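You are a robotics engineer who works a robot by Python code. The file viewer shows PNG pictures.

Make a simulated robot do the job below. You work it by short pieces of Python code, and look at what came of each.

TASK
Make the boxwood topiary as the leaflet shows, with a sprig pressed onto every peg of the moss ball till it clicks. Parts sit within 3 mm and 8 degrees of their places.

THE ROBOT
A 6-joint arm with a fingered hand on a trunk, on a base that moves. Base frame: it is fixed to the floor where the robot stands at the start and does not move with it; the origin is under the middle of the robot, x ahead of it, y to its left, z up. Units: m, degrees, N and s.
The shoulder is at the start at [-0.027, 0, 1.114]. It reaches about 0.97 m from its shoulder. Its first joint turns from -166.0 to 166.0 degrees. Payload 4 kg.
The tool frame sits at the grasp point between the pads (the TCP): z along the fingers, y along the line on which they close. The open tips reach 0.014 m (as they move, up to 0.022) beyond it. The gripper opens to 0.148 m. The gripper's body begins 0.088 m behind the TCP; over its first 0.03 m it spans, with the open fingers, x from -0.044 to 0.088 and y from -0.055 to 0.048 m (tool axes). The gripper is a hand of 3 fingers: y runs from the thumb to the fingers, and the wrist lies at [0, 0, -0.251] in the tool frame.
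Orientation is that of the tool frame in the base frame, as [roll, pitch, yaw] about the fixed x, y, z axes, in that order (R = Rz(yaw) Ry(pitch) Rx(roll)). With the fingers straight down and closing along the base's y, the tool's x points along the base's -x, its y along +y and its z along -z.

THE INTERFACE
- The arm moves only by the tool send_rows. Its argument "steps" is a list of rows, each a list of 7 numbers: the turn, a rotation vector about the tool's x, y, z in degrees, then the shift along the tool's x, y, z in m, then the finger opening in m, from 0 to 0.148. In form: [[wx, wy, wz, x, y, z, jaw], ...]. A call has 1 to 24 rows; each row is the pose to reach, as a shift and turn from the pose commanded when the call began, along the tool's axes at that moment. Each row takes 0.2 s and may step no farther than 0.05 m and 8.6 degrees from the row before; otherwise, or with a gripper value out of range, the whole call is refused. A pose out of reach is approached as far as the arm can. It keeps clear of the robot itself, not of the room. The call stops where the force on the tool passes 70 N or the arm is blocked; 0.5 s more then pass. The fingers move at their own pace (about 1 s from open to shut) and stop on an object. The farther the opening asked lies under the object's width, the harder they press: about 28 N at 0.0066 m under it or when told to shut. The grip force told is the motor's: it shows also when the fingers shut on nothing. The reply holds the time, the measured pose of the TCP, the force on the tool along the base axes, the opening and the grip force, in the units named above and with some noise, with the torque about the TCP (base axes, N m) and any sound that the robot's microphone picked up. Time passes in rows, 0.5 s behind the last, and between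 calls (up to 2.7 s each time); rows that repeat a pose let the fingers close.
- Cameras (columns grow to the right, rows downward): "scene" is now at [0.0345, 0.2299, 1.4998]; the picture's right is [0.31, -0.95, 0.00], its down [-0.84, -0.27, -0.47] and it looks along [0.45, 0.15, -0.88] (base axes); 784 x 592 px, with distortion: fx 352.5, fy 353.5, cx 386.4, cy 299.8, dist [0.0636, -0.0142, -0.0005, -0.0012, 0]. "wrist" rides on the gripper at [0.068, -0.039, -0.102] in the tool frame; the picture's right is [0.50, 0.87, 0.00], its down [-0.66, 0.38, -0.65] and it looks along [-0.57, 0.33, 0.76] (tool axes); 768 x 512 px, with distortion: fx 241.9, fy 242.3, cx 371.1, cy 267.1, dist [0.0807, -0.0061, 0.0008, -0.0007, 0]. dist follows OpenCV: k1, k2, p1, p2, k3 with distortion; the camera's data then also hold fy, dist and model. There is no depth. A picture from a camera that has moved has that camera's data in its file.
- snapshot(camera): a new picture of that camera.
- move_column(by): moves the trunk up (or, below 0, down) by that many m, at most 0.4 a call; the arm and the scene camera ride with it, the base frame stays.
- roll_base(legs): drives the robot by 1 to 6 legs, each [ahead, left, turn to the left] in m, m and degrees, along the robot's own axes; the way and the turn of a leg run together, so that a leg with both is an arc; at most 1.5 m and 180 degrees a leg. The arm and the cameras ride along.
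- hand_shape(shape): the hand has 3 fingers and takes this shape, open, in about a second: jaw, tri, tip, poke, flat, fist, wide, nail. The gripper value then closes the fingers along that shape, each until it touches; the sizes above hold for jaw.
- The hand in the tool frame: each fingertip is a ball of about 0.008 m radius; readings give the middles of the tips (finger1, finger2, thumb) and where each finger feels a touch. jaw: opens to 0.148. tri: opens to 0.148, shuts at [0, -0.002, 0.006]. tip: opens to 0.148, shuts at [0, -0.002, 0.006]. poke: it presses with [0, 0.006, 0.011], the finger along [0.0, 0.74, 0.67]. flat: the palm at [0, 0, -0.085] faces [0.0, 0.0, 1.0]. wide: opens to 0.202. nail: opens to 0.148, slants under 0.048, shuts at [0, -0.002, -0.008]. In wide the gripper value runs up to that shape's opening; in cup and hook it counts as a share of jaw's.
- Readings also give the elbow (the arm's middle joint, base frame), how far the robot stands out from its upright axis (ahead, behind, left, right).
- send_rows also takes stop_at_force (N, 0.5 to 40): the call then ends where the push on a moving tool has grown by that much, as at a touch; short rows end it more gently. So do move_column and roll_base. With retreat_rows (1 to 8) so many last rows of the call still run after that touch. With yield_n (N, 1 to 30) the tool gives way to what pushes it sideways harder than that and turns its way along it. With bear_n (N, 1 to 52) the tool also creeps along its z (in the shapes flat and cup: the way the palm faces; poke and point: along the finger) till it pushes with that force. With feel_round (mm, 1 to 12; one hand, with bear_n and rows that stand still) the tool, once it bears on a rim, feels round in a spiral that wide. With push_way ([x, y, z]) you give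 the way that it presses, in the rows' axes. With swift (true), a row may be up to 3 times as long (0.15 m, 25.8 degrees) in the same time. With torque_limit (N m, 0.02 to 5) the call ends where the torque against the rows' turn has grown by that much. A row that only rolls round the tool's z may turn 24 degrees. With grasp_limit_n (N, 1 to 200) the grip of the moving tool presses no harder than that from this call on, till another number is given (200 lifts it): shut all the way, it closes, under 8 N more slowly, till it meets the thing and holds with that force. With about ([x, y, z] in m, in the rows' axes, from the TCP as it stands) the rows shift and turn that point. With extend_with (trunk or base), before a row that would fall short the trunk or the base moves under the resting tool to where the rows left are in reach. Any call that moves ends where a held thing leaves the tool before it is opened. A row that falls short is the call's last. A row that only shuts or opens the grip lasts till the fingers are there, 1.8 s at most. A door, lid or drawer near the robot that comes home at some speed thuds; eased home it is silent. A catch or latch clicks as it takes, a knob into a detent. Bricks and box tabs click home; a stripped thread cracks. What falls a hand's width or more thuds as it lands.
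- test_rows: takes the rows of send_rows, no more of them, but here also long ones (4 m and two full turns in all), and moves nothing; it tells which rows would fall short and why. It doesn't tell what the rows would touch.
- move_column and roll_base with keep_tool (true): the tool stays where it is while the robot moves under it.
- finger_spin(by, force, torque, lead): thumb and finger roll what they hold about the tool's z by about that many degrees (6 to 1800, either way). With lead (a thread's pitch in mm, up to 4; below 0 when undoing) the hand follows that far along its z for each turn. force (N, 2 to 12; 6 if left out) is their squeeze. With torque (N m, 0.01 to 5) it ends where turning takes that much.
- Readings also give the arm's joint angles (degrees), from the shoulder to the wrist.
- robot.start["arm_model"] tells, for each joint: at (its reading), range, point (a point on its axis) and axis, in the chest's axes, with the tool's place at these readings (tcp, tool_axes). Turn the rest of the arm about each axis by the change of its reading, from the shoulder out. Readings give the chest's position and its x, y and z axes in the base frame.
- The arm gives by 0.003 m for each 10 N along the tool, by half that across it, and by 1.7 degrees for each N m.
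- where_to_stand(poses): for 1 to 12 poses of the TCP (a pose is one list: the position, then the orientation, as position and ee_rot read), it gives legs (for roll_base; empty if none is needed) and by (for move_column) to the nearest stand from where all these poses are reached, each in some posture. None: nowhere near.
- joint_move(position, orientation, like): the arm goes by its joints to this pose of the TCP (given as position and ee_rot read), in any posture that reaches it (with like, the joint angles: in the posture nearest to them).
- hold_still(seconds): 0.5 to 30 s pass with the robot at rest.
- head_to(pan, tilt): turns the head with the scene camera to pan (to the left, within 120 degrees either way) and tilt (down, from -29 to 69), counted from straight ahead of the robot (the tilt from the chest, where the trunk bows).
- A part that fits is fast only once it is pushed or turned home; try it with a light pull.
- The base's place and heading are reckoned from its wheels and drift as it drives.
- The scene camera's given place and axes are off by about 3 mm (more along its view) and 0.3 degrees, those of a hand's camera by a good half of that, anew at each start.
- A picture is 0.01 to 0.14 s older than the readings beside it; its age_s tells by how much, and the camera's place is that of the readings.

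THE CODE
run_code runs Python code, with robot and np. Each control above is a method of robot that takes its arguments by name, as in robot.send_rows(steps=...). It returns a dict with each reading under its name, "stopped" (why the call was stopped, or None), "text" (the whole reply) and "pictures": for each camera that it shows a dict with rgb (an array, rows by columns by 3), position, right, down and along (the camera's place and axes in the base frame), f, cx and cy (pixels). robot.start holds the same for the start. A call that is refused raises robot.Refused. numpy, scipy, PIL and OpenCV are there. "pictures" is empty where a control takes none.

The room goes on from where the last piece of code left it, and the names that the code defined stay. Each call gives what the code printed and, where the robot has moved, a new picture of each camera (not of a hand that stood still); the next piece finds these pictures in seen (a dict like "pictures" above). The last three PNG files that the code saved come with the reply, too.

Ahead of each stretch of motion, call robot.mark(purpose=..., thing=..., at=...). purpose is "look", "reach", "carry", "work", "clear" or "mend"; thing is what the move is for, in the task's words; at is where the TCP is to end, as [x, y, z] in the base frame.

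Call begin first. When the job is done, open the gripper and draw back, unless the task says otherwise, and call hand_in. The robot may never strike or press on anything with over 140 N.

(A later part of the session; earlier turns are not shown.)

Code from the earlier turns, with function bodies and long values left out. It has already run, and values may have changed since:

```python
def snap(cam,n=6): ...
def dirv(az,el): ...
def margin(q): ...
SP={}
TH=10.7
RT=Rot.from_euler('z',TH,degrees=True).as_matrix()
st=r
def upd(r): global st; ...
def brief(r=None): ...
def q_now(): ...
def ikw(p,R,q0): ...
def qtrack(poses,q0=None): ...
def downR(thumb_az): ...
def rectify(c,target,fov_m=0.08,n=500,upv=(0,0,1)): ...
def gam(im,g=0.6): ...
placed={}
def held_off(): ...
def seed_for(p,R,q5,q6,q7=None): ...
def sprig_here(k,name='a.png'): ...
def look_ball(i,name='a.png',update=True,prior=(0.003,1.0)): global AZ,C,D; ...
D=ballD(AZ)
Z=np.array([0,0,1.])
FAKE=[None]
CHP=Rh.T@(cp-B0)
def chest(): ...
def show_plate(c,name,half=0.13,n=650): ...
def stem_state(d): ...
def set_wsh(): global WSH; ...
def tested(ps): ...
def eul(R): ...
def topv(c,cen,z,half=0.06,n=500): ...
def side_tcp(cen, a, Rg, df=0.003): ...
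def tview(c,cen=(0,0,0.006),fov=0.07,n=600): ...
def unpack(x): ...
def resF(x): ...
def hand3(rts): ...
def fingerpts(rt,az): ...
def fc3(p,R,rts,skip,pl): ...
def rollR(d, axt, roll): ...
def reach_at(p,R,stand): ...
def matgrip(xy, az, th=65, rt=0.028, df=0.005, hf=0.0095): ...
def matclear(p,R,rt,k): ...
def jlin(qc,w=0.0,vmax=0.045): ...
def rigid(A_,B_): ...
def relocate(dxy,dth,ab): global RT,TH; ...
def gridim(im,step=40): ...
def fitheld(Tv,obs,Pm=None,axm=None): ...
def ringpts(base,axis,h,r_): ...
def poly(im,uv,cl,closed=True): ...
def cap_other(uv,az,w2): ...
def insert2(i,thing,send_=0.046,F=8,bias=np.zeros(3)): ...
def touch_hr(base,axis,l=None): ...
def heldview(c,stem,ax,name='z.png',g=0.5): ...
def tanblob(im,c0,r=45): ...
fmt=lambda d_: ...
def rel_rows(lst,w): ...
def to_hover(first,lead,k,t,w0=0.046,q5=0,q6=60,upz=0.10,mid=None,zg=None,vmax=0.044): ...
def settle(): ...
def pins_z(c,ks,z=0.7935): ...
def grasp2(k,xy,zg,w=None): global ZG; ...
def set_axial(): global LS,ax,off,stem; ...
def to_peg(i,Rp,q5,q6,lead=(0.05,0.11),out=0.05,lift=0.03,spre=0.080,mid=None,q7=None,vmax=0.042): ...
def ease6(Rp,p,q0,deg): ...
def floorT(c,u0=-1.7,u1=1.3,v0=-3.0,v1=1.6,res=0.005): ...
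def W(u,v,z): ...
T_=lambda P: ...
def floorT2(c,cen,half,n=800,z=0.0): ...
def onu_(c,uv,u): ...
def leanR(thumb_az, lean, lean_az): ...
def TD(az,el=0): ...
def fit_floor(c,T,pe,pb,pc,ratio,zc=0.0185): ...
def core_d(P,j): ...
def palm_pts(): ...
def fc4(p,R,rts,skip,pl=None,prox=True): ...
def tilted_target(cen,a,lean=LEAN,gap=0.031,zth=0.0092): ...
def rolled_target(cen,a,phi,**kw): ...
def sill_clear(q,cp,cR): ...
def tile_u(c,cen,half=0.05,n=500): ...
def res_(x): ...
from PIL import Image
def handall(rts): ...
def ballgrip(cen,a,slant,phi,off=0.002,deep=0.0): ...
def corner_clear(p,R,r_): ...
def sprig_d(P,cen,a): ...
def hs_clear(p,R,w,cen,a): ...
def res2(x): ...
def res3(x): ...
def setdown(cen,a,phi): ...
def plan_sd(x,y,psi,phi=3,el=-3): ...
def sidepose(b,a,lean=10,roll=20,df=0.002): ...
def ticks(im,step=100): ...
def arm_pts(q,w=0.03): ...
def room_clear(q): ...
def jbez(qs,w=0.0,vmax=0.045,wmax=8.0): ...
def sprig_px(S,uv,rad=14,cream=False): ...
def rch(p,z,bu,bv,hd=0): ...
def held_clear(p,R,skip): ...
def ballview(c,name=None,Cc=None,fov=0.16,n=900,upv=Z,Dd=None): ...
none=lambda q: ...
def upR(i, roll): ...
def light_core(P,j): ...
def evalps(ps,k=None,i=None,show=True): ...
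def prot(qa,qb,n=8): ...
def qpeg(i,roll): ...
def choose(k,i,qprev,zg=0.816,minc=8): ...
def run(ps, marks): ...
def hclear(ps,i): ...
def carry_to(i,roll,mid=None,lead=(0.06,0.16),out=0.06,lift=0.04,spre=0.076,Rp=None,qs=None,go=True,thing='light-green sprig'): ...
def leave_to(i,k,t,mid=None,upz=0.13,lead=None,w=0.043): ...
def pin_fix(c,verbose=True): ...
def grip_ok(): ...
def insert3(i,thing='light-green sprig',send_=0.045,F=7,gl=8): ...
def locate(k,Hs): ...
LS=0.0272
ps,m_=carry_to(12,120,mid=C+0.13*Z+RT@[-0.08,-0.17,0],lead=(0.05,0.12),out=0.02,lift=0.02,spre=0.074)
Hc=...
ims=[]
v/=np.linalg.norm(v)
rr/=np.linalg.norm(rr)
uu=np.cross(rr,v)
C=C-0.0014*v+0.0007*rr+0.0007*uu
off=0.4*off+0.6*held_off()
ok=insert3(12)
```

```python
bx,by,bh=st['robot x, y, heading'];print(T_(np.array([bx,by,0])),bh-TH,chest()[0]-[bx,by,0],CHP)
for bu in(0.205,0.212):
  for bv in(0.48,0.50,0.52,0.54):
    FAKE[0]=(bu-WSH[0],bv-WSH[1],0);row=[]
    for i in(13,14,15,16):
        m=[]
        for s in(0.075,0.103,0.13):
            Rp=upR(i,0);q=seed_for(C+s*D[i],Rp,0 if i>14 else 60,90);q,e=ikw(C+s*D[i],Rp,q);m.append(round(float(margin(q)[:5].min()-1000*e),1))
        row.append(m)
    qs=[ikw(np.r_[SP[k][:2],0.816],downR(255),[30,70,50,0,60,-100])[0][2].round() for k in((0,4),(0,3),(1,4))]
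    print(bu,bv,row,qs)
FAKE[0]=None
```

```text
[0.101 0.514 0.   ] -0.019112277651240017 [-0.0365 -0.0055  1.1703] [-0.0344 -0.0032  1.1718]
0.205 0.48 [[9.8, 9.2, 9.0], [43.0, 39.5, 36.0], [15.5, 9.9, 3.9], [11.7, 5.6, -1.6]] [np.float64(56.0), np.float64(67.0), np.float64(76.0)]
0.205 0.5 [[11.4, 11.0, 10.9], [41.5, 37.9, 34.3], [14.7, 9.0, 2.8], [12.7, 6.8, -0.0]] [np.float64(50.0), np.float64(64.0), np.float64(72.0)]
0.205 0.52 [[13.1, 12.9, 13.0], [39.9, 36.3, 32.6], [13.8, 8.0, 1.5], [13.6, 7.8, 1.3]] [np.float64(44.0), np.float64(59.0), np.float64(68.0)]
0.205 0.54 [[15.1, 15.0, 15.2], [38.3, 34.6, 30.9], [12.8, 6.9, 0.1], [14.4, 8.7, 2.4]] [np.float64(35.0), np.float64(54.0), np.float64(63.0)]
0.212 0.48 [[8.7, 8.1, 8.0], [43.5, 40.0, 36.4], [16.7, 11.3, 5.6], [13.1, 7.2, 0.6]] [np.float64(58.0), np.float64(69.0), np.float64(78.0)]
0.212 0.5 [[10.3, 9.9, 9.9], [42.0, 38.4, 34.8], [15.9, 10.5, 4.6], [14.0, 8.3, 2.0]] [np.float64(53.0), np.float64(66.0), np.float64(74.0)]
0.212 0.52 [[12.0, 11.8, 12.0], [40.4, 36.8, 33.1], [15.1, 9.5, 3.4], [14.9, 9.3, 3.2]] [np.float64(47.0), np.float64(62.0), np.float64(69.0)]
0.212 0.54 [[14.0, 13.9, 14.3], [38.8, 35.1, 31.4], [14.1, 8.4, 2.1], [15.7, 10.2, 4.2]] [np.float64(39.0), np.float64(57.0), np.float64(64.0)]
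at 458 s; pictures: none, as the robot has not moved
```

```python
k=(1,4);step=0.107
FAKE[0]=(0.101+step-WSH[0],0.514-WSH[1],0);_qc={}
o=choose(k,13,q_now());FAKE[0]=None
for x in o[:3]+[x for x in o if x[5]!=o[0][5]][:2]: print(x)
t,roll=o[0][3],o[0][5]
keep=SP[k].copy();SP[k]=keep-step*dirv(bh,0);ZGn=0.816+0.012
ps,m_=leave_to(12,k,t,mid=C+0.10*Z+RT@[-0.12,-0.17,0],upz=0.09,lead=[0.012*D[12]-0.02*RT[:,1]])
SP[k]=keep;ZGn=0.816
print(qtrack(ps).round().astype(int));tested(ps[:24])
```

```text
(89, 60, 53, 200, 19.9, 240, [43.0, 63.0, 70.0, 4.0, 44.0, -66.0], [32.0, 20.0, 135.0, 77.0, 47.0, -90.0])
(89, 57, 56, 205, 16.1, 240, [43.0, 63.0, 70.0, 4.0, 44.0, -71.0], [32.0, 20.0, 135.0, 77.0, 47.0, -90.0])
(90, 63, 51, 195, 23.8, 240, [43.0, 63.0, 70.0, 4.0, 44.0, -61.0], [32.0, 20.0, 135.0, 77.0, 47.0, -90.0])
(182, 81, 125, 170, 17.2, 0, [43.0, 63.0, 70.0, 4.0, 44.0, -36.0], [32.0, 20.0, 135.0, 77.0, 47.0, 30.0])
(183, 85, 121, 165, 15.3, 0, [43.0, 63.0, 70.0, 4.0, 44.0, -31.0], [32.0, 20.0, 135.0, 77.0, 47.0, 30.0])
18 [6.7, 6.7, 10.5, 20.6] [  9.  20.  48.  64.  89. 116. 141. 171. 203. 235. 266. 284. 287. 287.] [ 33.   9.  50. 107.  68. 339. 208. 231.   6.   0.] [ 43.  57.  72.   4.  48. -66.   0.] step 9.0
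[[ -1  20 138   2 -26 -61   0]
 [ -1  20 138   2 -26 -61   0]
 [ -1  18 139   2 -26 -61   0]
 [ -1  15 141   2 -24 -61   0]
 [  1  14 141   0 -22 -60   0]
 [  6  12 140  -1 -15 -60   0]
 [ 11  12 136  -1  -6 -60   0]
 [ 16  14 132  -1   2 -61   0]
 [ 20  17 126   0  10 -61   0]
 [ 25  21 119   0  18 -62   0]
 [ 29  25 112   1  26 -63   0]
 [ 33  31 104   1  32 -63   0]
 [ 37  37  95   2  39 -64   0]
 [ 40  43  86   3  44 -65   0]
 [ 42  50  78   3  49 -65   0]
 [ 43  55  72   4  50 -66   0]
 [ 43  57  72   4  48 -66   0]
 [ 43  57  72   4  48 -66   0]]
every row is in reach
at 458 s; pictures: scene, wrist
```

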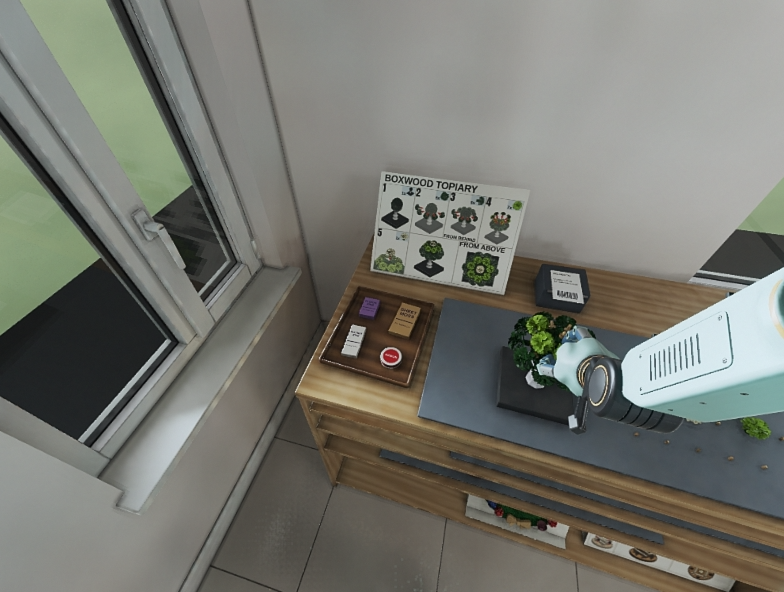

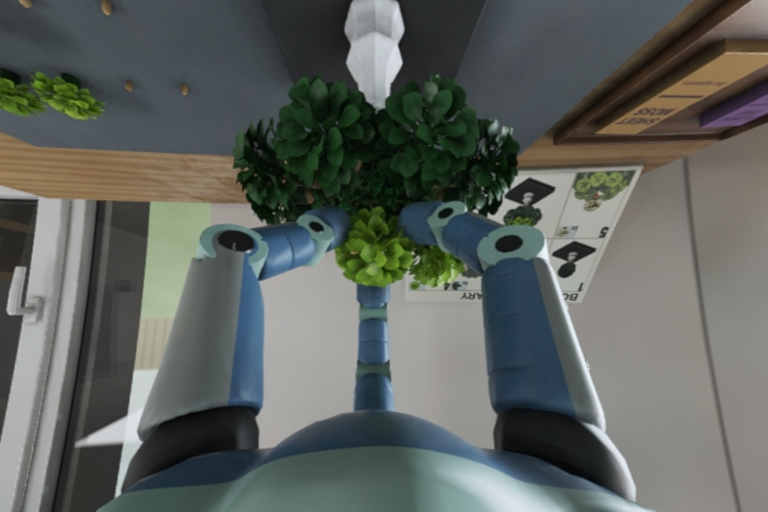

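```python
keep=SP[k].copy();SP[k]=keep-step*dirv(bh,0);ZGn=0.816+0.012
ps,m_=leave_to(12,k,t,mid=C+0.10*Z+RT@[-0.12,-0.19,0],upz=0.09,lead=[0.028*D[12]-0.008*RT[:,1]])
SP[k]=keep;ZGn=0.816
if m_>9 and tested(ps[:24]):
    if run(ps[:-1],[(0,'clear','light-green sprig on peg'),(5,'reach','light-green sprig',np.r_[SP[k][:2],0.816])]):
        r=upd(robot.roll_base(legs=[[step,0,0]]));brief();bx,by,bh=st['robot x, y, heading'];print(T_(np.array([bx,by,0])),bh-TH)
        print(settle());xy,Hs=sprig_here(k);pin_fix(Hs);S=snap('scene',8);show_plate(S,'p.png')
```

```text
18 [6.7, 6.7, 10.5, 20.6] [ 13.  23.  52.  68.  91. 118. 143. 172. 205. 236. 266. 284. 287. 287.] [ 37.  13.  54. 107.  68. 343. 212. 231.   5.   0.] [ 43.  57.  72.   4.  48. -66.   0.] step 9.0
every row is in reach
t: 463.8 | position: [0.5514, 0.1231, 0.8671] | ee_rot: [179.9, -0.2, 113.8] | ft_force: [-0.2, -0.5, 0.1] | torque: [0.0, -0.01, 0.02] | gripper_width: 0.0509 | finger_force: 0.1 | fingertips: [[0.029, 0.0151, 0.0058], [-0.0285, 0.0169, 0.0061], [0.0002, -0.0331, 0.0049]] | joint angles: [43.6, 57.6, 0.0, 71.2, 4.0, 48.7, -66.1] | joints allow a turn about the tool's z of: [230.0, -100.0] | stops so far: 1
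t: 465.3 | position: [0.6567, 0.1294, 0.8679] | ee_rot: [179.9, -0.1, 113.8] | ft_force: [-0.1, -0.2, -0.7] | torque: [0.0, 0.03, -0.02] | gripper_width: 0.0509 | finger_force: 0.0 | fingertips: [[0.029, 0.0151, 0.0058], [-0.0285, 0.0169, 0.0061], [0.0002, -0.0331, 0.0049]] | joint angles: [43.5, 57.5, 0.0, 71.2, 4.0, 48.6, -66.1] | stops so far: 1
[0.205 0.515 0.   ] 0.48088772234876
[1.2 1.  0. ]
(1, 4) moved [ 0.1 -0.1] [90]
true-read [-0.1 -0.6  1.8] 4 rms mm 0.34
at 465 s; pictures: scene, wrist, a.png, p.png
```

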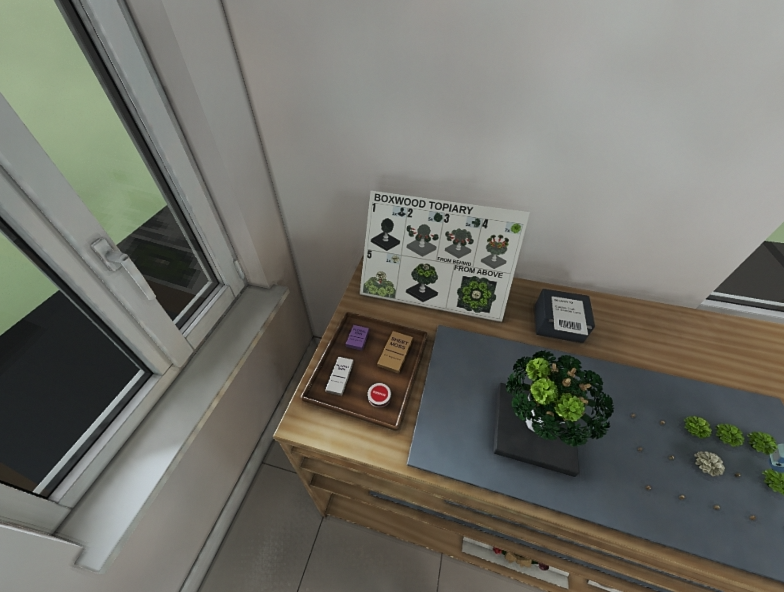

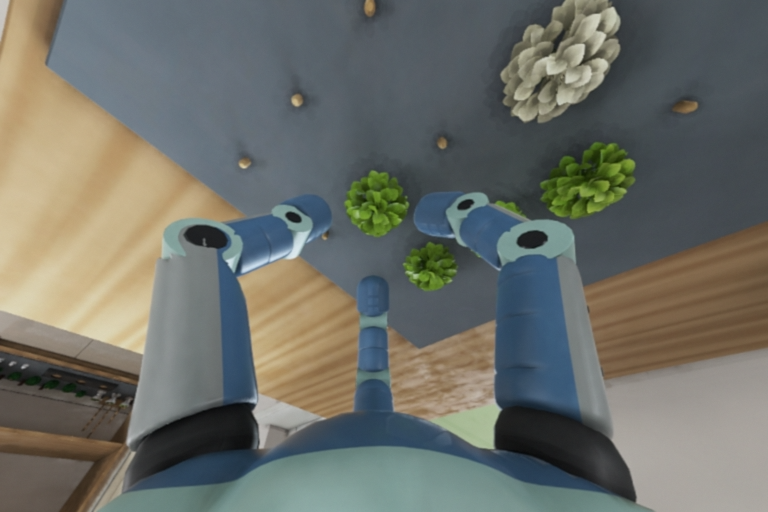

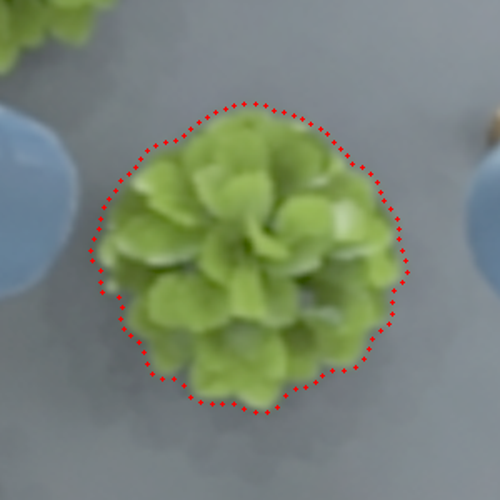

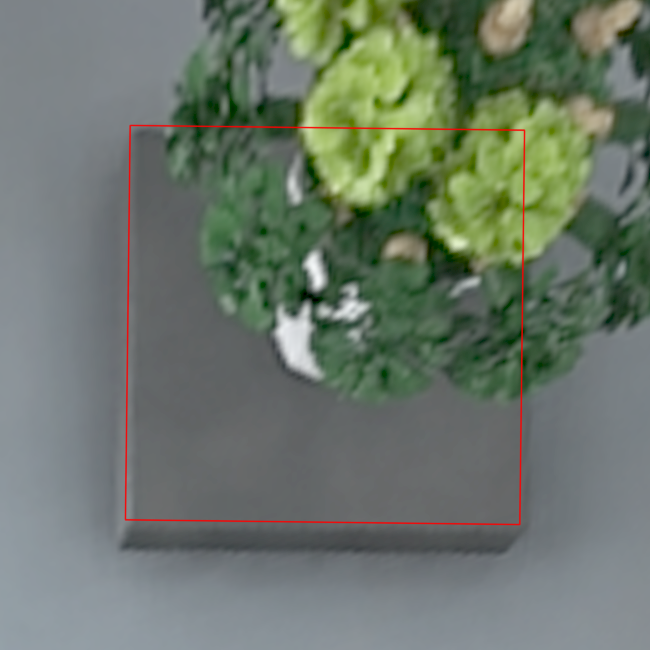

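```python
xy,dz=locate(k,Hs)
grasp2(k,xy,0.8160-dz);set_axial();LS=0.027;stem=np.r_[off,LS];touch_hr(np.r_[xy,0.7889],Z);print(stem,grip_ok())
_qc={}
if grip_ok():
    ps,m_=carry_to(13,240,mid=None,lead=(0.05,0.17),out=0.05,lift=0.05)
    if m_>8 and tested(ps[:24]):
        run(ps,[(0,'carry','light-green sprig to its peg')]);print(settle(),held_off())
        Hc=look_ball(13,prior=(0.003,0.5))
```

```text
true-read [-0.1 -0.6  1.8] 4 rms mm 0.34
sprig moved [ 0.3 -0.2] dz 0.5
t: 467.7 | position: [0.6608, 0.1312, 0.8166] | ee_rot: [179.8, -0.2, 113.8] | ft_force: [0.9, 0.7, 0.1] | torque: [0.0, -0.03, -0.01] | gripper_width: 0.033 | finger_force: 6.2 | fingertips: [[0.0187, 0.0116, 0.0061], [-0.021, 0.0125, 0.0045], [-0.0003, -0.0244, 0.0053]] | touch: [[0.015, 0.0086, 0.0057], [-0.016, 0.0094, 0.0058], [-0.0001, -0.0178, 0.0046]] | joint angles: [43.1, 63.4, 0.0, 68.6, 4.2, 45.3, -66.0] | joints allow a turn about the tool's z of: [230.0, -100.0] | stops so far: 1
off [-0.0012 -0.0004] (array([-0.0014, -0.0008]), np.float64(0.023643599554784116)) (array([-0.0007,  0.0001]), np.float64(0.017889944089540012)) settle [-0.1  0.4  0.1]
   touch h,r 22.1 18.3  tip h,r 21.7 23.0
   touch h,r 21.9 18.4  tip h,r 23.2 24.3
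   touch h,r 23.0 17.0  tip h,r 22.3 23.6
[-0.0012 -0.0004  0.027 ] True
17 hand [ 40.  21.  47.  38.  43. 307. 204. 206.  13.   0.] held [345. 342. 337. 324. 298. 268. 237. 205. 172. 142. 111.  85.  65.  49.  29.  19.  19.] 36.0 [ 33.  19. 134.  74.  48. -88.   0.] step 8.0
every row is in reach
t: 471.5 | position: [0.5786, 0.5053, 1.0171] | ee_rot: [154.6, -36.8, 93.2] | ft_force: [0.3, -0.6, 0.5] | torque: [-0.01, 0.01, 0.0] | gripper_width: 0.0326 | finger_force: 6.3 | fingertips: [[0.0205, 0.0113, 0.0058], [-0.0206, 0.0124, 0.0062], [-0.0004, -0.0231, 0.005]] | touch: [[0.0147, 0.0078, 0.0055], [-0.0159, 0.0081, 0.0054], [0.0001, -0.0175, 0.0052]] | joint angles: [32.9, 18.6, 0.0, 134.7, 73.9, 48.0, -87.6] | joints allow a turn about the tool's z of: [260.0, -80.0] | stops so far: 1
[1.  0.6 0.4] [-0.0005  0.0002]
ball [ 0.6202  0.5632  0.9446 93.3159] rms 0.52 {13: 1, 14: 0, 15: 7, 16: 38, 17: 38}
ball [ 0.6196  0.5629  0.9451 93.3863] rms 0.43 {13: 1, 14: 0, 15: 8, 16: 39, 17: 39}
dC [-2.5  0.5  1.5] dAZ 0.26
at 471 s; pictures: scene, wrist, a.png
```

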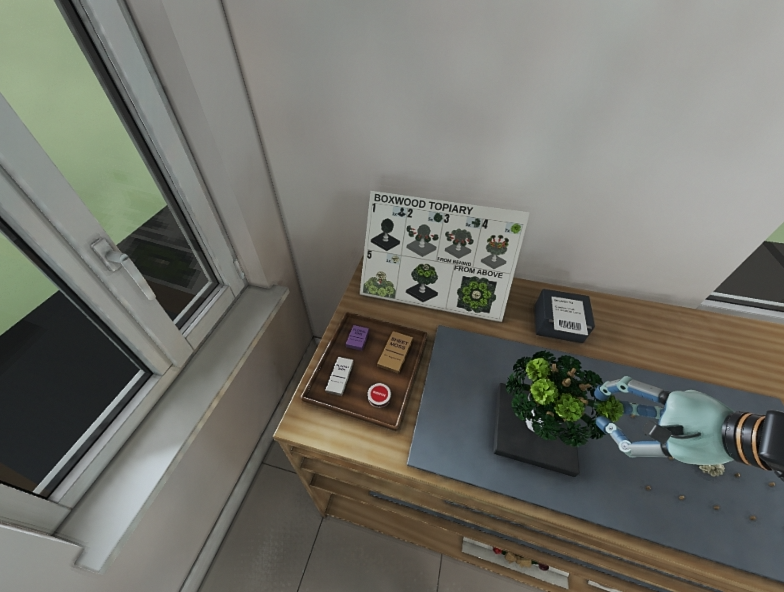

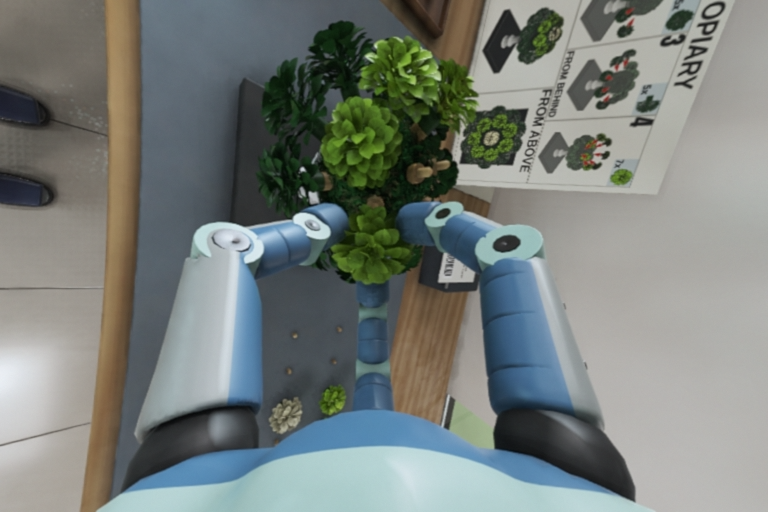

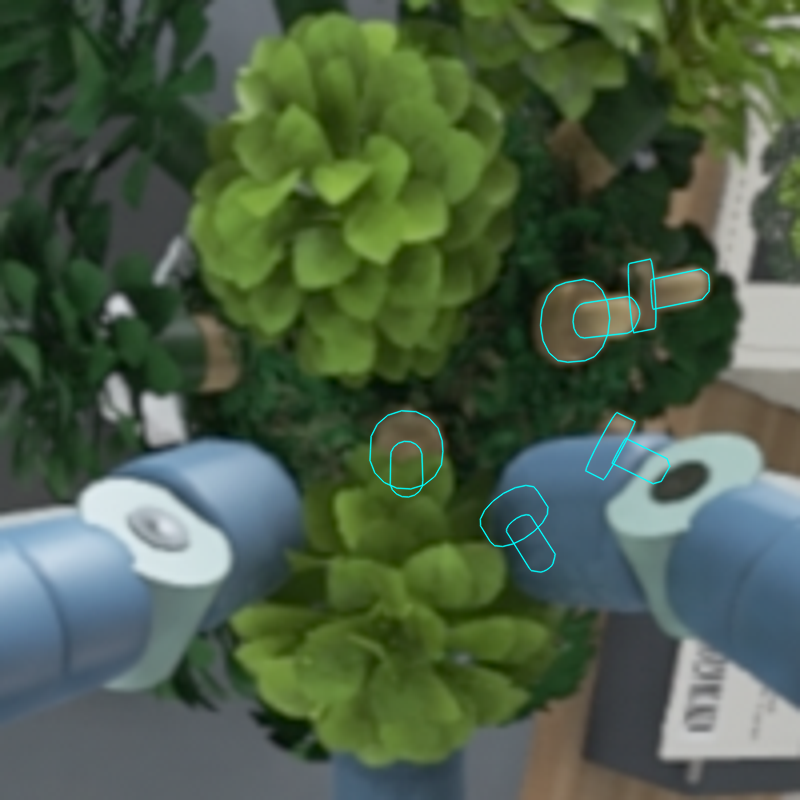

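```python
def collars(c,js,name='a.png',Cs=None):
    ims=[]
    for j in js:
        im,T,U=rectify(c,C+0.050*D[j],0.035,420,upv=-c['down']);im=gam(im,0.5).copy()
        for Cc,cl_ in[(C,(0,255,255))]+([(Cs,(255,0,255))] if Cs is not None else []):
            for h,r_ in ((0.05,0.0063),)+(((0.0604,0.0027),) if j not in placed else ()): poly(im,T(ringpts(Cc,D[j],h,r_)),cl_)
        ims.append(ticks(im,60))
    Image.fromarray(np.hstack(ims)).save(name)
collars(Hc,[3,13,17,11],Cs=C-np.array([-0.0025,0.0005,0.0015]))
```

```text
at 471 s; pictures: a.png
```

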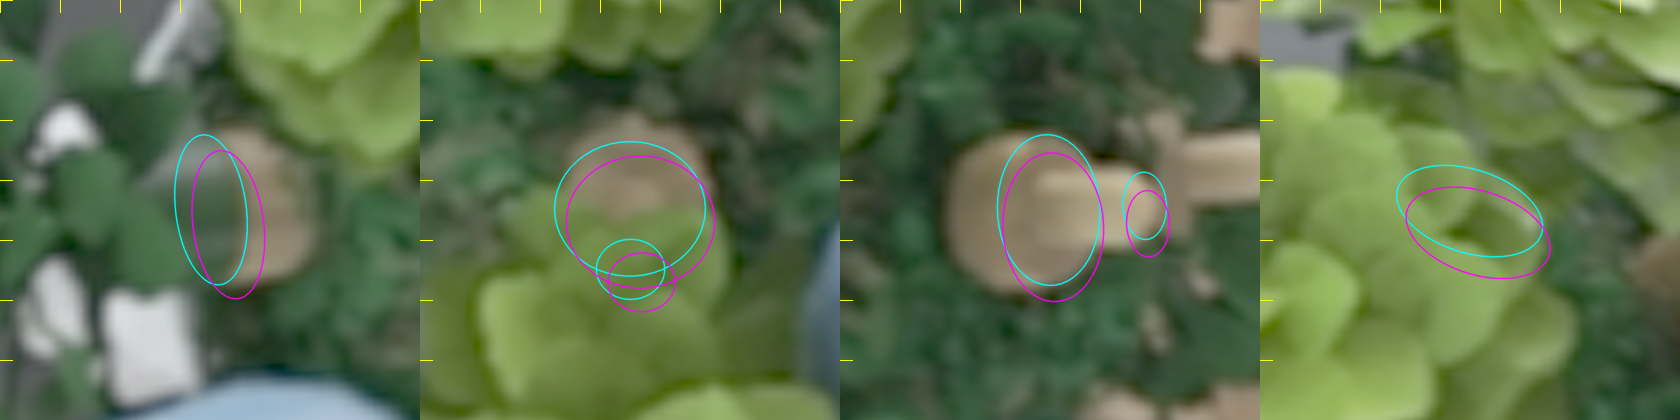

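```python
off=0.3*off+0.7*held_off();stem=np.r_[off,LS];print(stem_state(D[13]))
ok=insert3(13,send_=0.0445);print(ok)
```

```text
(73.9, array([-1.5, -0.7,  0. ]), 0.3)
t: 475.0 | position: [0.5916, 0.5212, 0.9989] | ee_rot: [154.0, -37.0, 93.5] | ft_force: [-2.2, -2.5, 0.7] | torque: [0.01, 0.01, 0.02] | gripper_width: 0.0322 | finger_force: 8.2 | fingertips: [[0.0187, 0.0103, 0.0064], [-0.0205, 0.0124, 0.0046], [-0.0004, -0.0231, 0.005]] | touch: [[0.0146, 0.0084, 0.0055], [-0.0158, 0.0095, 0.0049], [0.0002, -0.0179, 0.0047]] | joint angles: [29.7, 21.9, 0.0, 134.4, 79.6, 46.2, -91.6] | joints allow a turn about the tool's z of: [260.0, -80.0] | heard: snap | stops so far: 1 | stopped in row 15: the force on the tool changed by as much as was asked; the commanded pose now lies on the row's line, as far along as the tool got
stem (46.6, array([-0.3,  1.8,  0. ]), 0.2) axial 2.8 side (world) [-1.1 -0.9 -1.3]
True
at 475 s; pictures: scene, wrist
```

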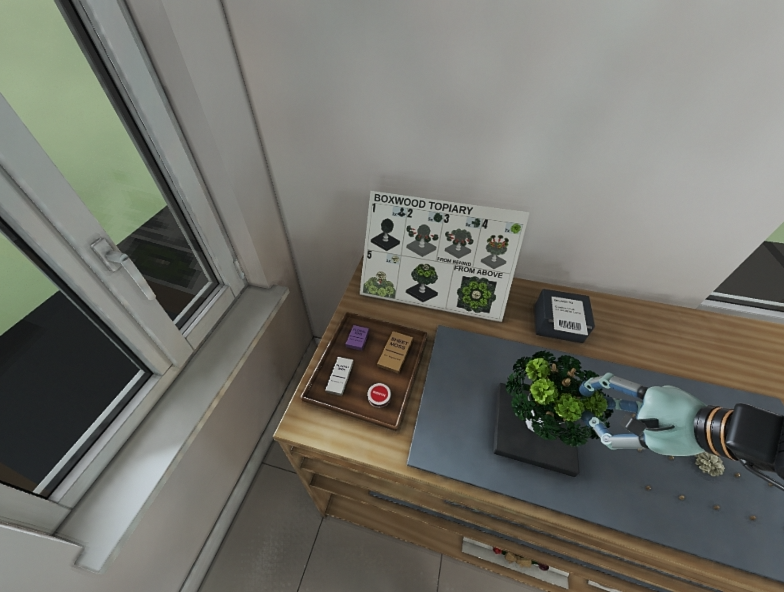

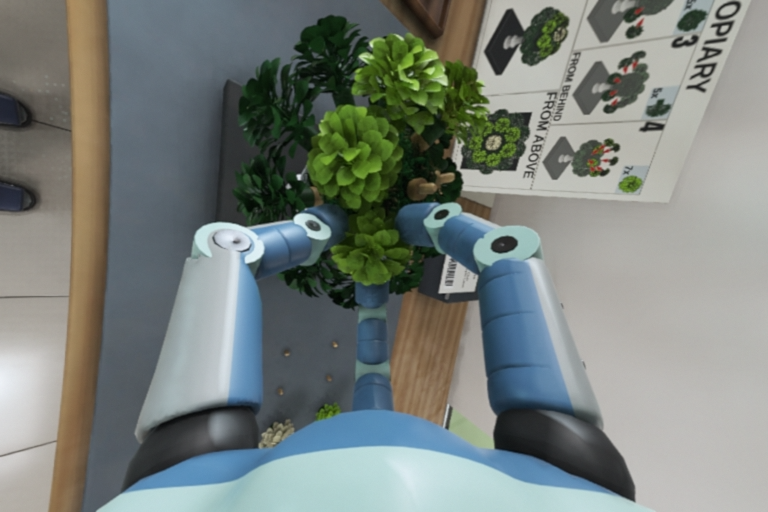

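```python
_qc={}
for i in(14,15,16): print(i,[None if qpeg(i,r_) is None else qpeg(i,r_).round().tolist() for r_ in(0,120,240)])
cand=[]
for k_ in((0,2),(0,4)):
    o=choose(k_,14,q_now())
    for x in o[:2]: print(k_,x)
    cand.append((o[0][0],k_,o[0]))
_,k,x=min(cand);t,roll=x[3],x[5]
ps,m_=leave_to(13,k,t,upz=0.15,lead=[0.045*D[13]])
if m_>6 and tested(ps[:24]):
    run(ps,[(0,'clear','light-green sprig on peg'),(5,'reach','light-green sprig',np.r_[SP[k][:2],0.816])])
    print(settle());xy,Hs=sprig_here(k);xy,dz=locate(k,Hs)
```

```text
14 [[25.0, 39.0, 94.0, 36.0, 77.0, 33.0], [25.0, 39.0, 94.0, 36.0, 77.0, 153.0], [25.0, 39.0, 94.0, 36.0, 77.0, -87.0]]
15 [[9.0, 56.0, 58.0, 13.0, 104.0, 15.0], [9.0, 56.0, 58.0, 13.0, 104.0, 135.0], [9.0, 56.0, 58.0, 13.0, 104.0, -105.0]]
16 [[-9.0, 57.0, 58.0, -12.0, 104.0, -15.0], [-9.0, 57.0, 58.0, -12.0, 104.0, 105.0], [-9.0, 57.0, 58.0, -12.0, 104.0, -135.0]]
(0, 2) (86, 63, 45, 215, 14.7, 240, [31.0, 62.0, 71.0, 3.0, 44.0, -68.0], [25.0, 39.0, 94.0, 36.0, 77.0, -87.0])
(0, 2) (89, 60, 46, 210, 10.9, 240, [31.0, 62.0, 71.0, 3.0, 44.0, -63.0], [25.0, 39.0, 94.0, 36.0, 77.0, -87.0])
(0, 4) (93, 55, 61, 145, 17.2, 0, [39.0, 74.0, 45.0, 3.0, 58.0, -5.0], [25.0, 39.0, 94.0, 36.0, 77.0, 33.0])
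(0, 4) (94, 53, 65, 150, 18.4, 0, [39.0, 74.0, 45.0, 3.0, 58.0, -10.0], [25.0, 39.0, 94.0, 36.0, 77.0, 33.0])
16 [5.6, 6.7, 10.7, 20.8] [ 18.  36.  61.  77.  92. 114. 138. 153. 168. 178. 177. 177.] [ 42.  18.  58.  30.  56. 207. 210. 219.  14.   0.] [ 31.  57.  73.   3.  47. -68.   0.] step 10.0
every row is in reach
t: 479.4 | position: [0.73, 0.2469, 0.8577] | ee_rot: [179.9, 0.0, 129.1] | ft_force: [1.0, -0.4, -0.9] | torque: [-0.02, 0.0, -0.02] | gripper_width: 0.0503 | finger_force: 0.0 | fingertips: [[0.0279, 0.0174, 0.0066], [-0.0275, 0.0162, 0.0054], [-0.0002, -0.0323, 0.0059]] | joint angles: [30.9, 57.4, 0.0, 72.4, 3.0, 46.8, -68.1] | joints allow a turn about the tool's z of: [240.0, -100.0] | stops so far: 1
[1.8 0.5 0.4]
(0, 2) moved [ 0.2 -0.3] [89]
true-read [ 0.2 -0.8  0.4] 5 rms mm 0.22
sprig moved [-0.2 -0.1] dz -0.9
at 479 s; pictures: scene, wrist, a.png
```

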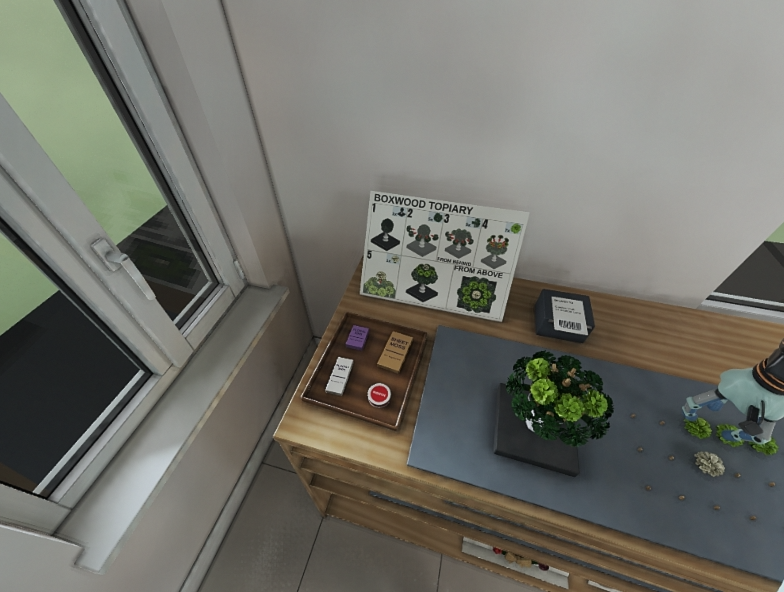

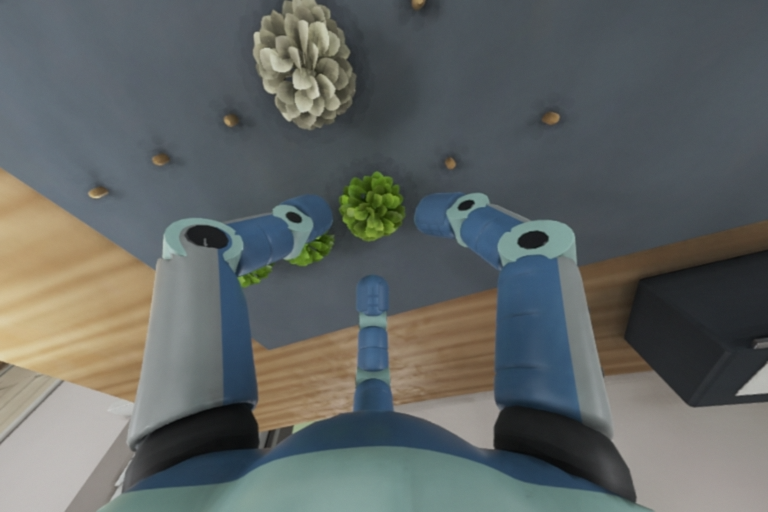

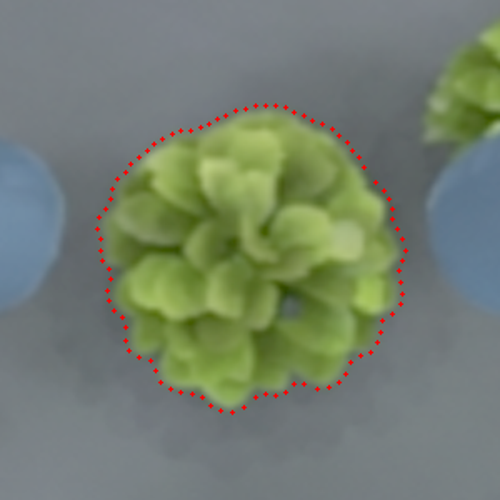

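```python
grasp2(k,xy,0.8158-0.5*dz);set_axial();LS=0.0262;stem=np.r_[off,LS];touch_hr(np.r_[xy,0.7889],Z);print(stem,grip_ok())
if grip_ok():
    ps,m_=carry_to(14,roll,mid=None,lead=(0.06,0.17),out=0.05,lift=0.04)
    if m_>8 and tested(ps[:24]):
        run(ps,[(0,'carry','light-green sprig to its peg')]);print(settle(),held_off())
        Cold=C.copy();Hc=look_ball(14,prior=(0.002,0.4));collars(Hc,[4,5,14,17],name='b.png',Cs=Cold)
```

```text
t: 481.7 | position: [0.7265, 0.2479, 0.8171] | ee_rot: [179.9, 0.0, 129.1] | ft_force: [1.3, -0.3, -0.4] | torque: [0.0, 0.0, 0.0] | gripper_width: 0.0335 | finger_force: 5.9 | fingertips: [[0.0204, 0.0112, 0.0056], [-0.0207, 0.012, 0.0042], [0.0001, -0.0232, 0.0053]] | touch: [[0.0136, 0.0089, 0.0051], [-0.0172, 0.0076, 0.0062], [0.0005, -0.0185, 0.0048]] | joint angles: [30.8, 61.5, 0.0, 71.6, 3.1, 43.4, -68.3] | joints allow a turn about the tool's z of: [240.0, -100.0] | stops so far: 1
off [-0.0008 -0.0001] (array([-0.0004,  0.0003]), np.float64(0.023472098653338068)) (array([-0.0014, -0.0008]), np.float64(0.017853133908680933)) settle [ 1.1 -0.1 -0.5]
   touch h,r 23.1 17.7  tip h,r 22.6 24.8
   touch h,r 22.0 16.2  tip h,r 24.0 21.3
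   touch h,r 23.4 19.9  tip h,r 22.9 24.5
[-0.0008 -0.0001  0.0262] True
14 hand [ 39.  21.  46.  29.  44. 206. 203. 207.  35.   0.] held [255. 251. 245. 231. 207. 179. 151. 122.  94.  68.  50.  29.  19.  19.] 19.0 [ 26.  39.  93.  35.  79. -86.   0.] step 5.0
every row is in reach
t: 484.8 | position: [0.6397, 0.4968, 1.018] | ee_rot: [154.2, -37.0, 144.8] | ft_force: [-0.9, -0.3, 0.3] | torque: [0.0, 0.01, 0.0] | gripper_width: 0.0329 | finger_force: 5.5 | fingertips: [[0.0201, 0.0112, 0.0056], [-0.0205, 0.0127, 0.0052], [0.0001, -0.0232, 0.0053]] | touch: [[0.0133, 0.0082, 0.0055], [-0.0162, 0.0089, 0.0061], [0.0011, -0.0172, 0.005]] | joint angles: [25.6, 38.9, 0.0, 92.8, 35.6, 78.4, -86.3] | joints allow a turn about the tool's z of: [250.0, -80.0] | stops so far: 1
[-0.2 -0.4  2.8] [-0.001  0.   ]
ball [ 0.6209  0.5625  0.9443 93.3786] rms 0.42 {14: 0, 15: 0, 16: 6, 17: 34}
ball [ 0.621   0.5626  0.9442 93.3749] rms 0.27 {14: 0, 15: 0, 16: 7, 17: 34}
dC [ 1.4 -0.3 -0.9] dAZ -0.01
at 485 s; pictures: scene, wrist, a.png, b.png
```

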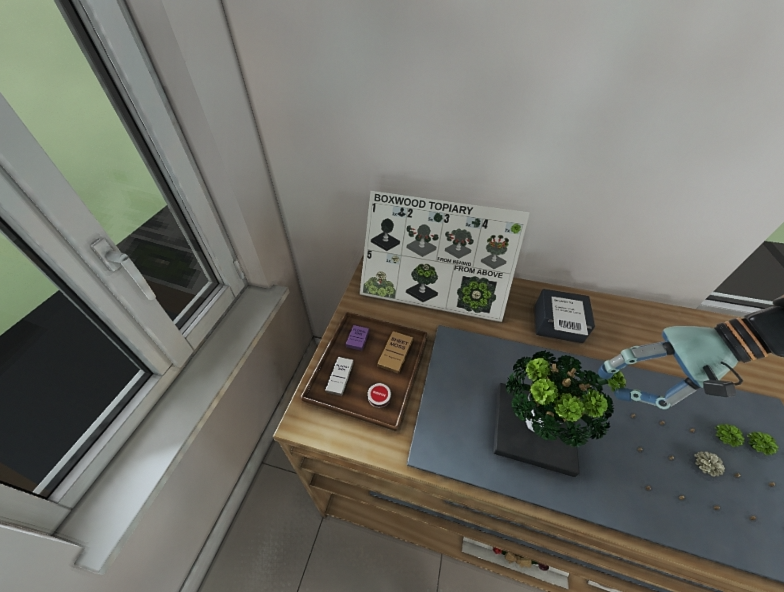

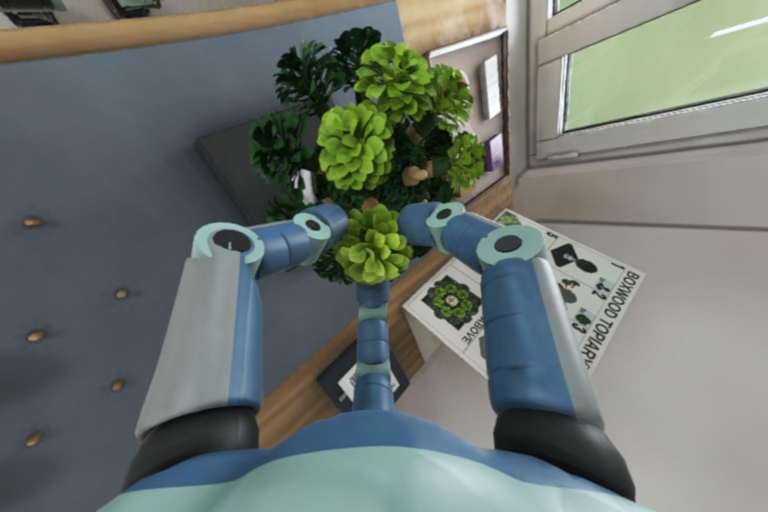

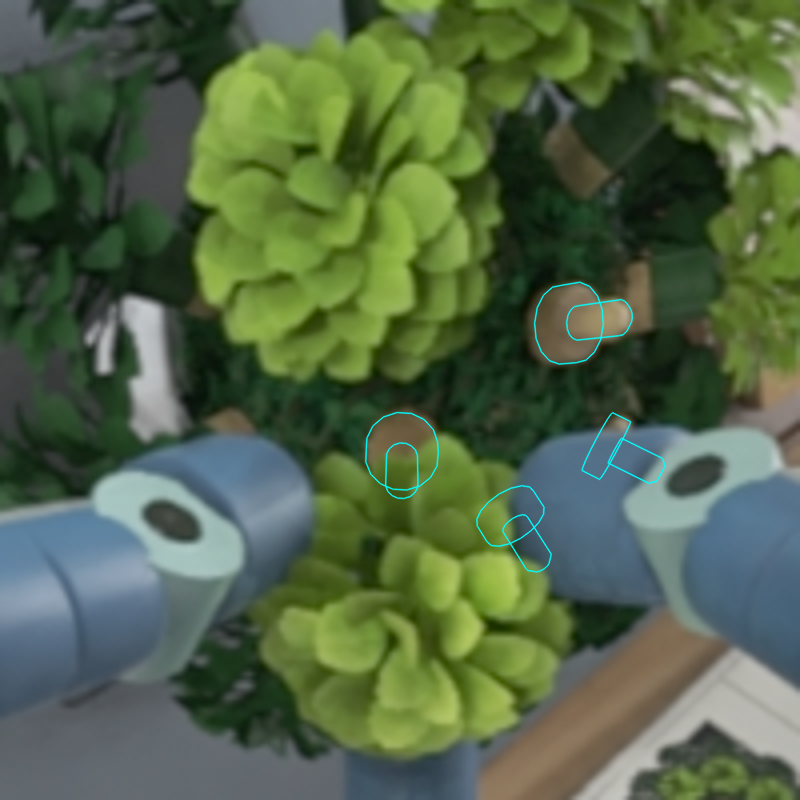

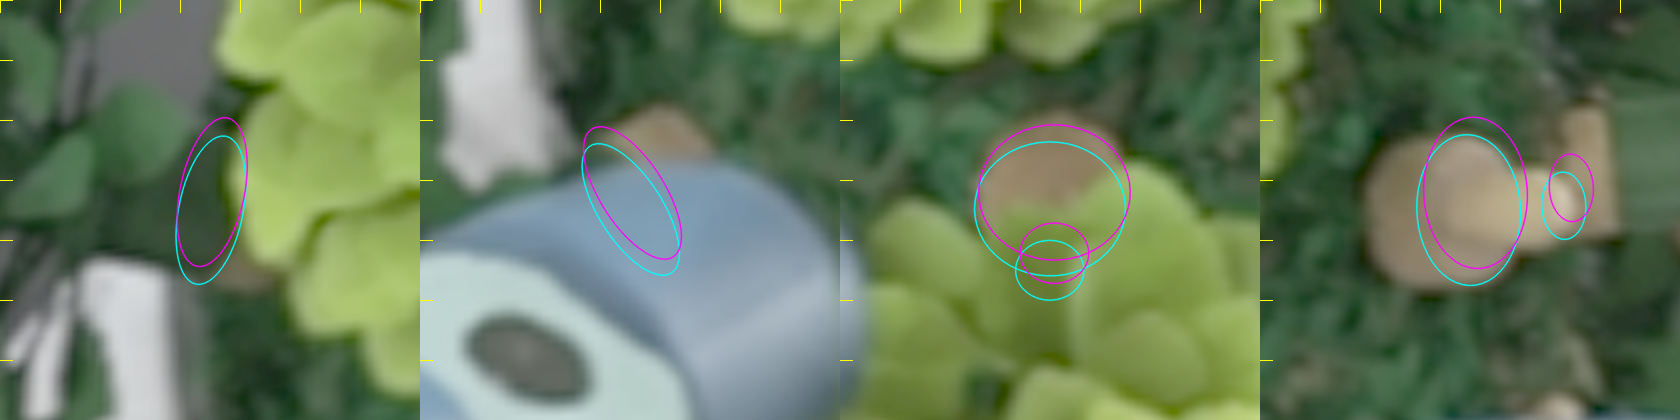

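```python
off=0.3*off+0.7*held_off();stem=np.r_[off,LS];print(stem_state(D[14]))
ok=insert3(14,send_=0.0445);print(ok)
```

```text
(74.4, array([0.9, 0.8, 0. ]), 0.1)
t: 488.6 | position: [0.6338, 0.5124, 0.9991] | ee_rot: [154.2, -37.0, 144.8] | ft_force: [1.7, -1.0, 1.3] | torque: [0.02, 0.02, 0.02] | gripper_width: 0.0317 | finger_force: 8.3 | fingertips: [[0.0186, 0.0117, 0.0062], [-0.0205, 0.0127, 0.0052], [0.0004, -0.0226, 0.0052]] | touch: [[0.0141, 0.01, 0.0047], [-0.0168, 0.0088, 0.0058], [0.0012, -0.0172, 0.0043]] | joint angles: [24.1, 39.7, 0.0, 95.4, 36.9, 75.0, -87.5] | joints allow a turn about the tool's z of: [260.0, -80.0] | heard: snap | stops so far: 1 | stopped in row 15: the force on the tool changed by as much as was asked; the commanded pose now lies on the row's line, as far along as the tool got
stem (49.2, array([ 0.5, -1. , -0. ]), 0.1) axial 1.9 side (world) [ 1.3  0.3 -0.1]
True
at 489 s; pictures: scene, wrist
```

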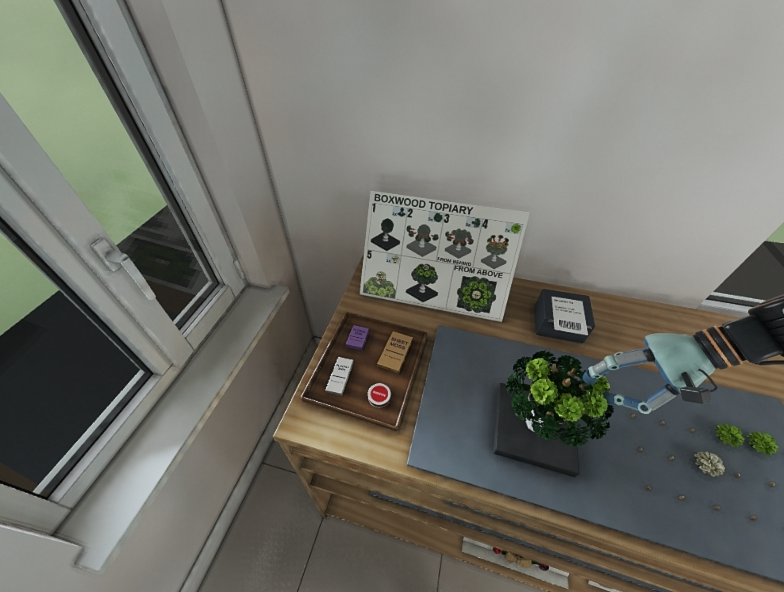

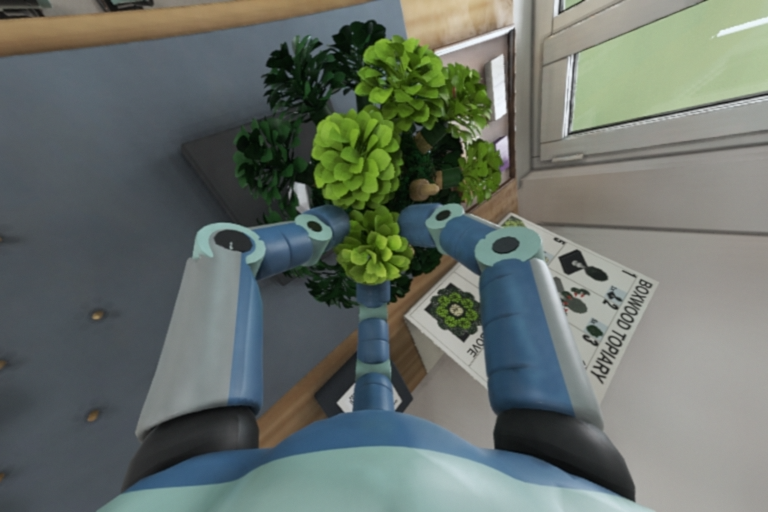

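```python
_qc={};cand=[]
for k_ in((0,3),(0,4)):
    o=[x for x in choose(k_,15,q_now()) if x[5]!=120]
    for x in o[:2]: print(k_,x)
    cand.append((o[0][0],k_,o[0]))
_,k,x=min(cand);t,roll=x[3],x[5]
ps,m_=leave_to(14,k,t,upz=0.15,lead=[0.045*D[14]])
if m_>6 and tested(ps[:24]):
    run(ps,[(0,'clear','light-green sprig on peg'),(5,'reach','light-green sprig',np.r_[SP[k][:2],0.816])])
    print(settle());xy,Hs=sprig_here(k);xy,dz=locate(k,Hs)
```

```text
(0, 3) (92, 44, 68, 220, 13.9, 240, [35.0, 67.0, 60.0, 3.0, 50.0, -77.0], [9.0, 56.0, 58.0, 13.0, 104.0, -105.0])
(0, 3) (93, 47, 70, 205, 16.4, 0, [35.0, 67.0, 60.0, 3.0, 50.0, -62.0], [9.0, 57.0, 58.0, 13.0, 104.0, 15.0])
(0, 4) (81, 58, 47, 260, 15.7, 240, [39.0, 74.0, 45.0, 3.0, 58.0, -120.0], [9.0, 56.0, 58.0, 13.0, 104.0, -105.0])
(0, 4) (83, 61, 46, 265, 19.2, 240, [39.0, 74.0, 45.0, 3.0, 58.0, -125.0], [9.0, 56.0, 58.0, 13.0, 104.0, -105.0])
17 [5.6, 6.9, 10.8, 21.6] [ 20.  41.  70. 106. 136. 170. 205. 233. 260. 285. 298. 300. 300.] [ 44.  20.  61.  30.  56. 223. 220. 219.  35.   0.] [  39.   69.   48.    3.   60. -121.    0.] step 5.0
every row is in reach
t: 492.9 | position: [0.7347, 0.133, 0.8577] | ee_rot: [179.7, 0.3, 173.9] | ft_force: [0.4, 0.7, -0.8] | torque: [-0.01, 0.0, -0.01] | gripper_width: 0.0499 | finger_force: 0.1 | fingertips: [[0.0285, 0.0168, 0.0063], [-0.0285, 0.0157, 0.0061], [-0.0002, -0.0324, 0.0061]] | joint angles: [39.3, 68.8, 0.0, 48.1, 3.4, 60.0, -121.0] | joints allow a turn about the tool's z of: [290.0, -50.0] | stops so far: 1
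[-0.3  0.6 -0.2]
(0, 4) moved [ 1.  -0.4] [87]
true-read [-0.6 -0.9  2.7] 7 rms mm 0.25
sprig moved [ 1.7 -0.1] dz 1.4
at 493 s; pictures: scene, wrist, a.png
```

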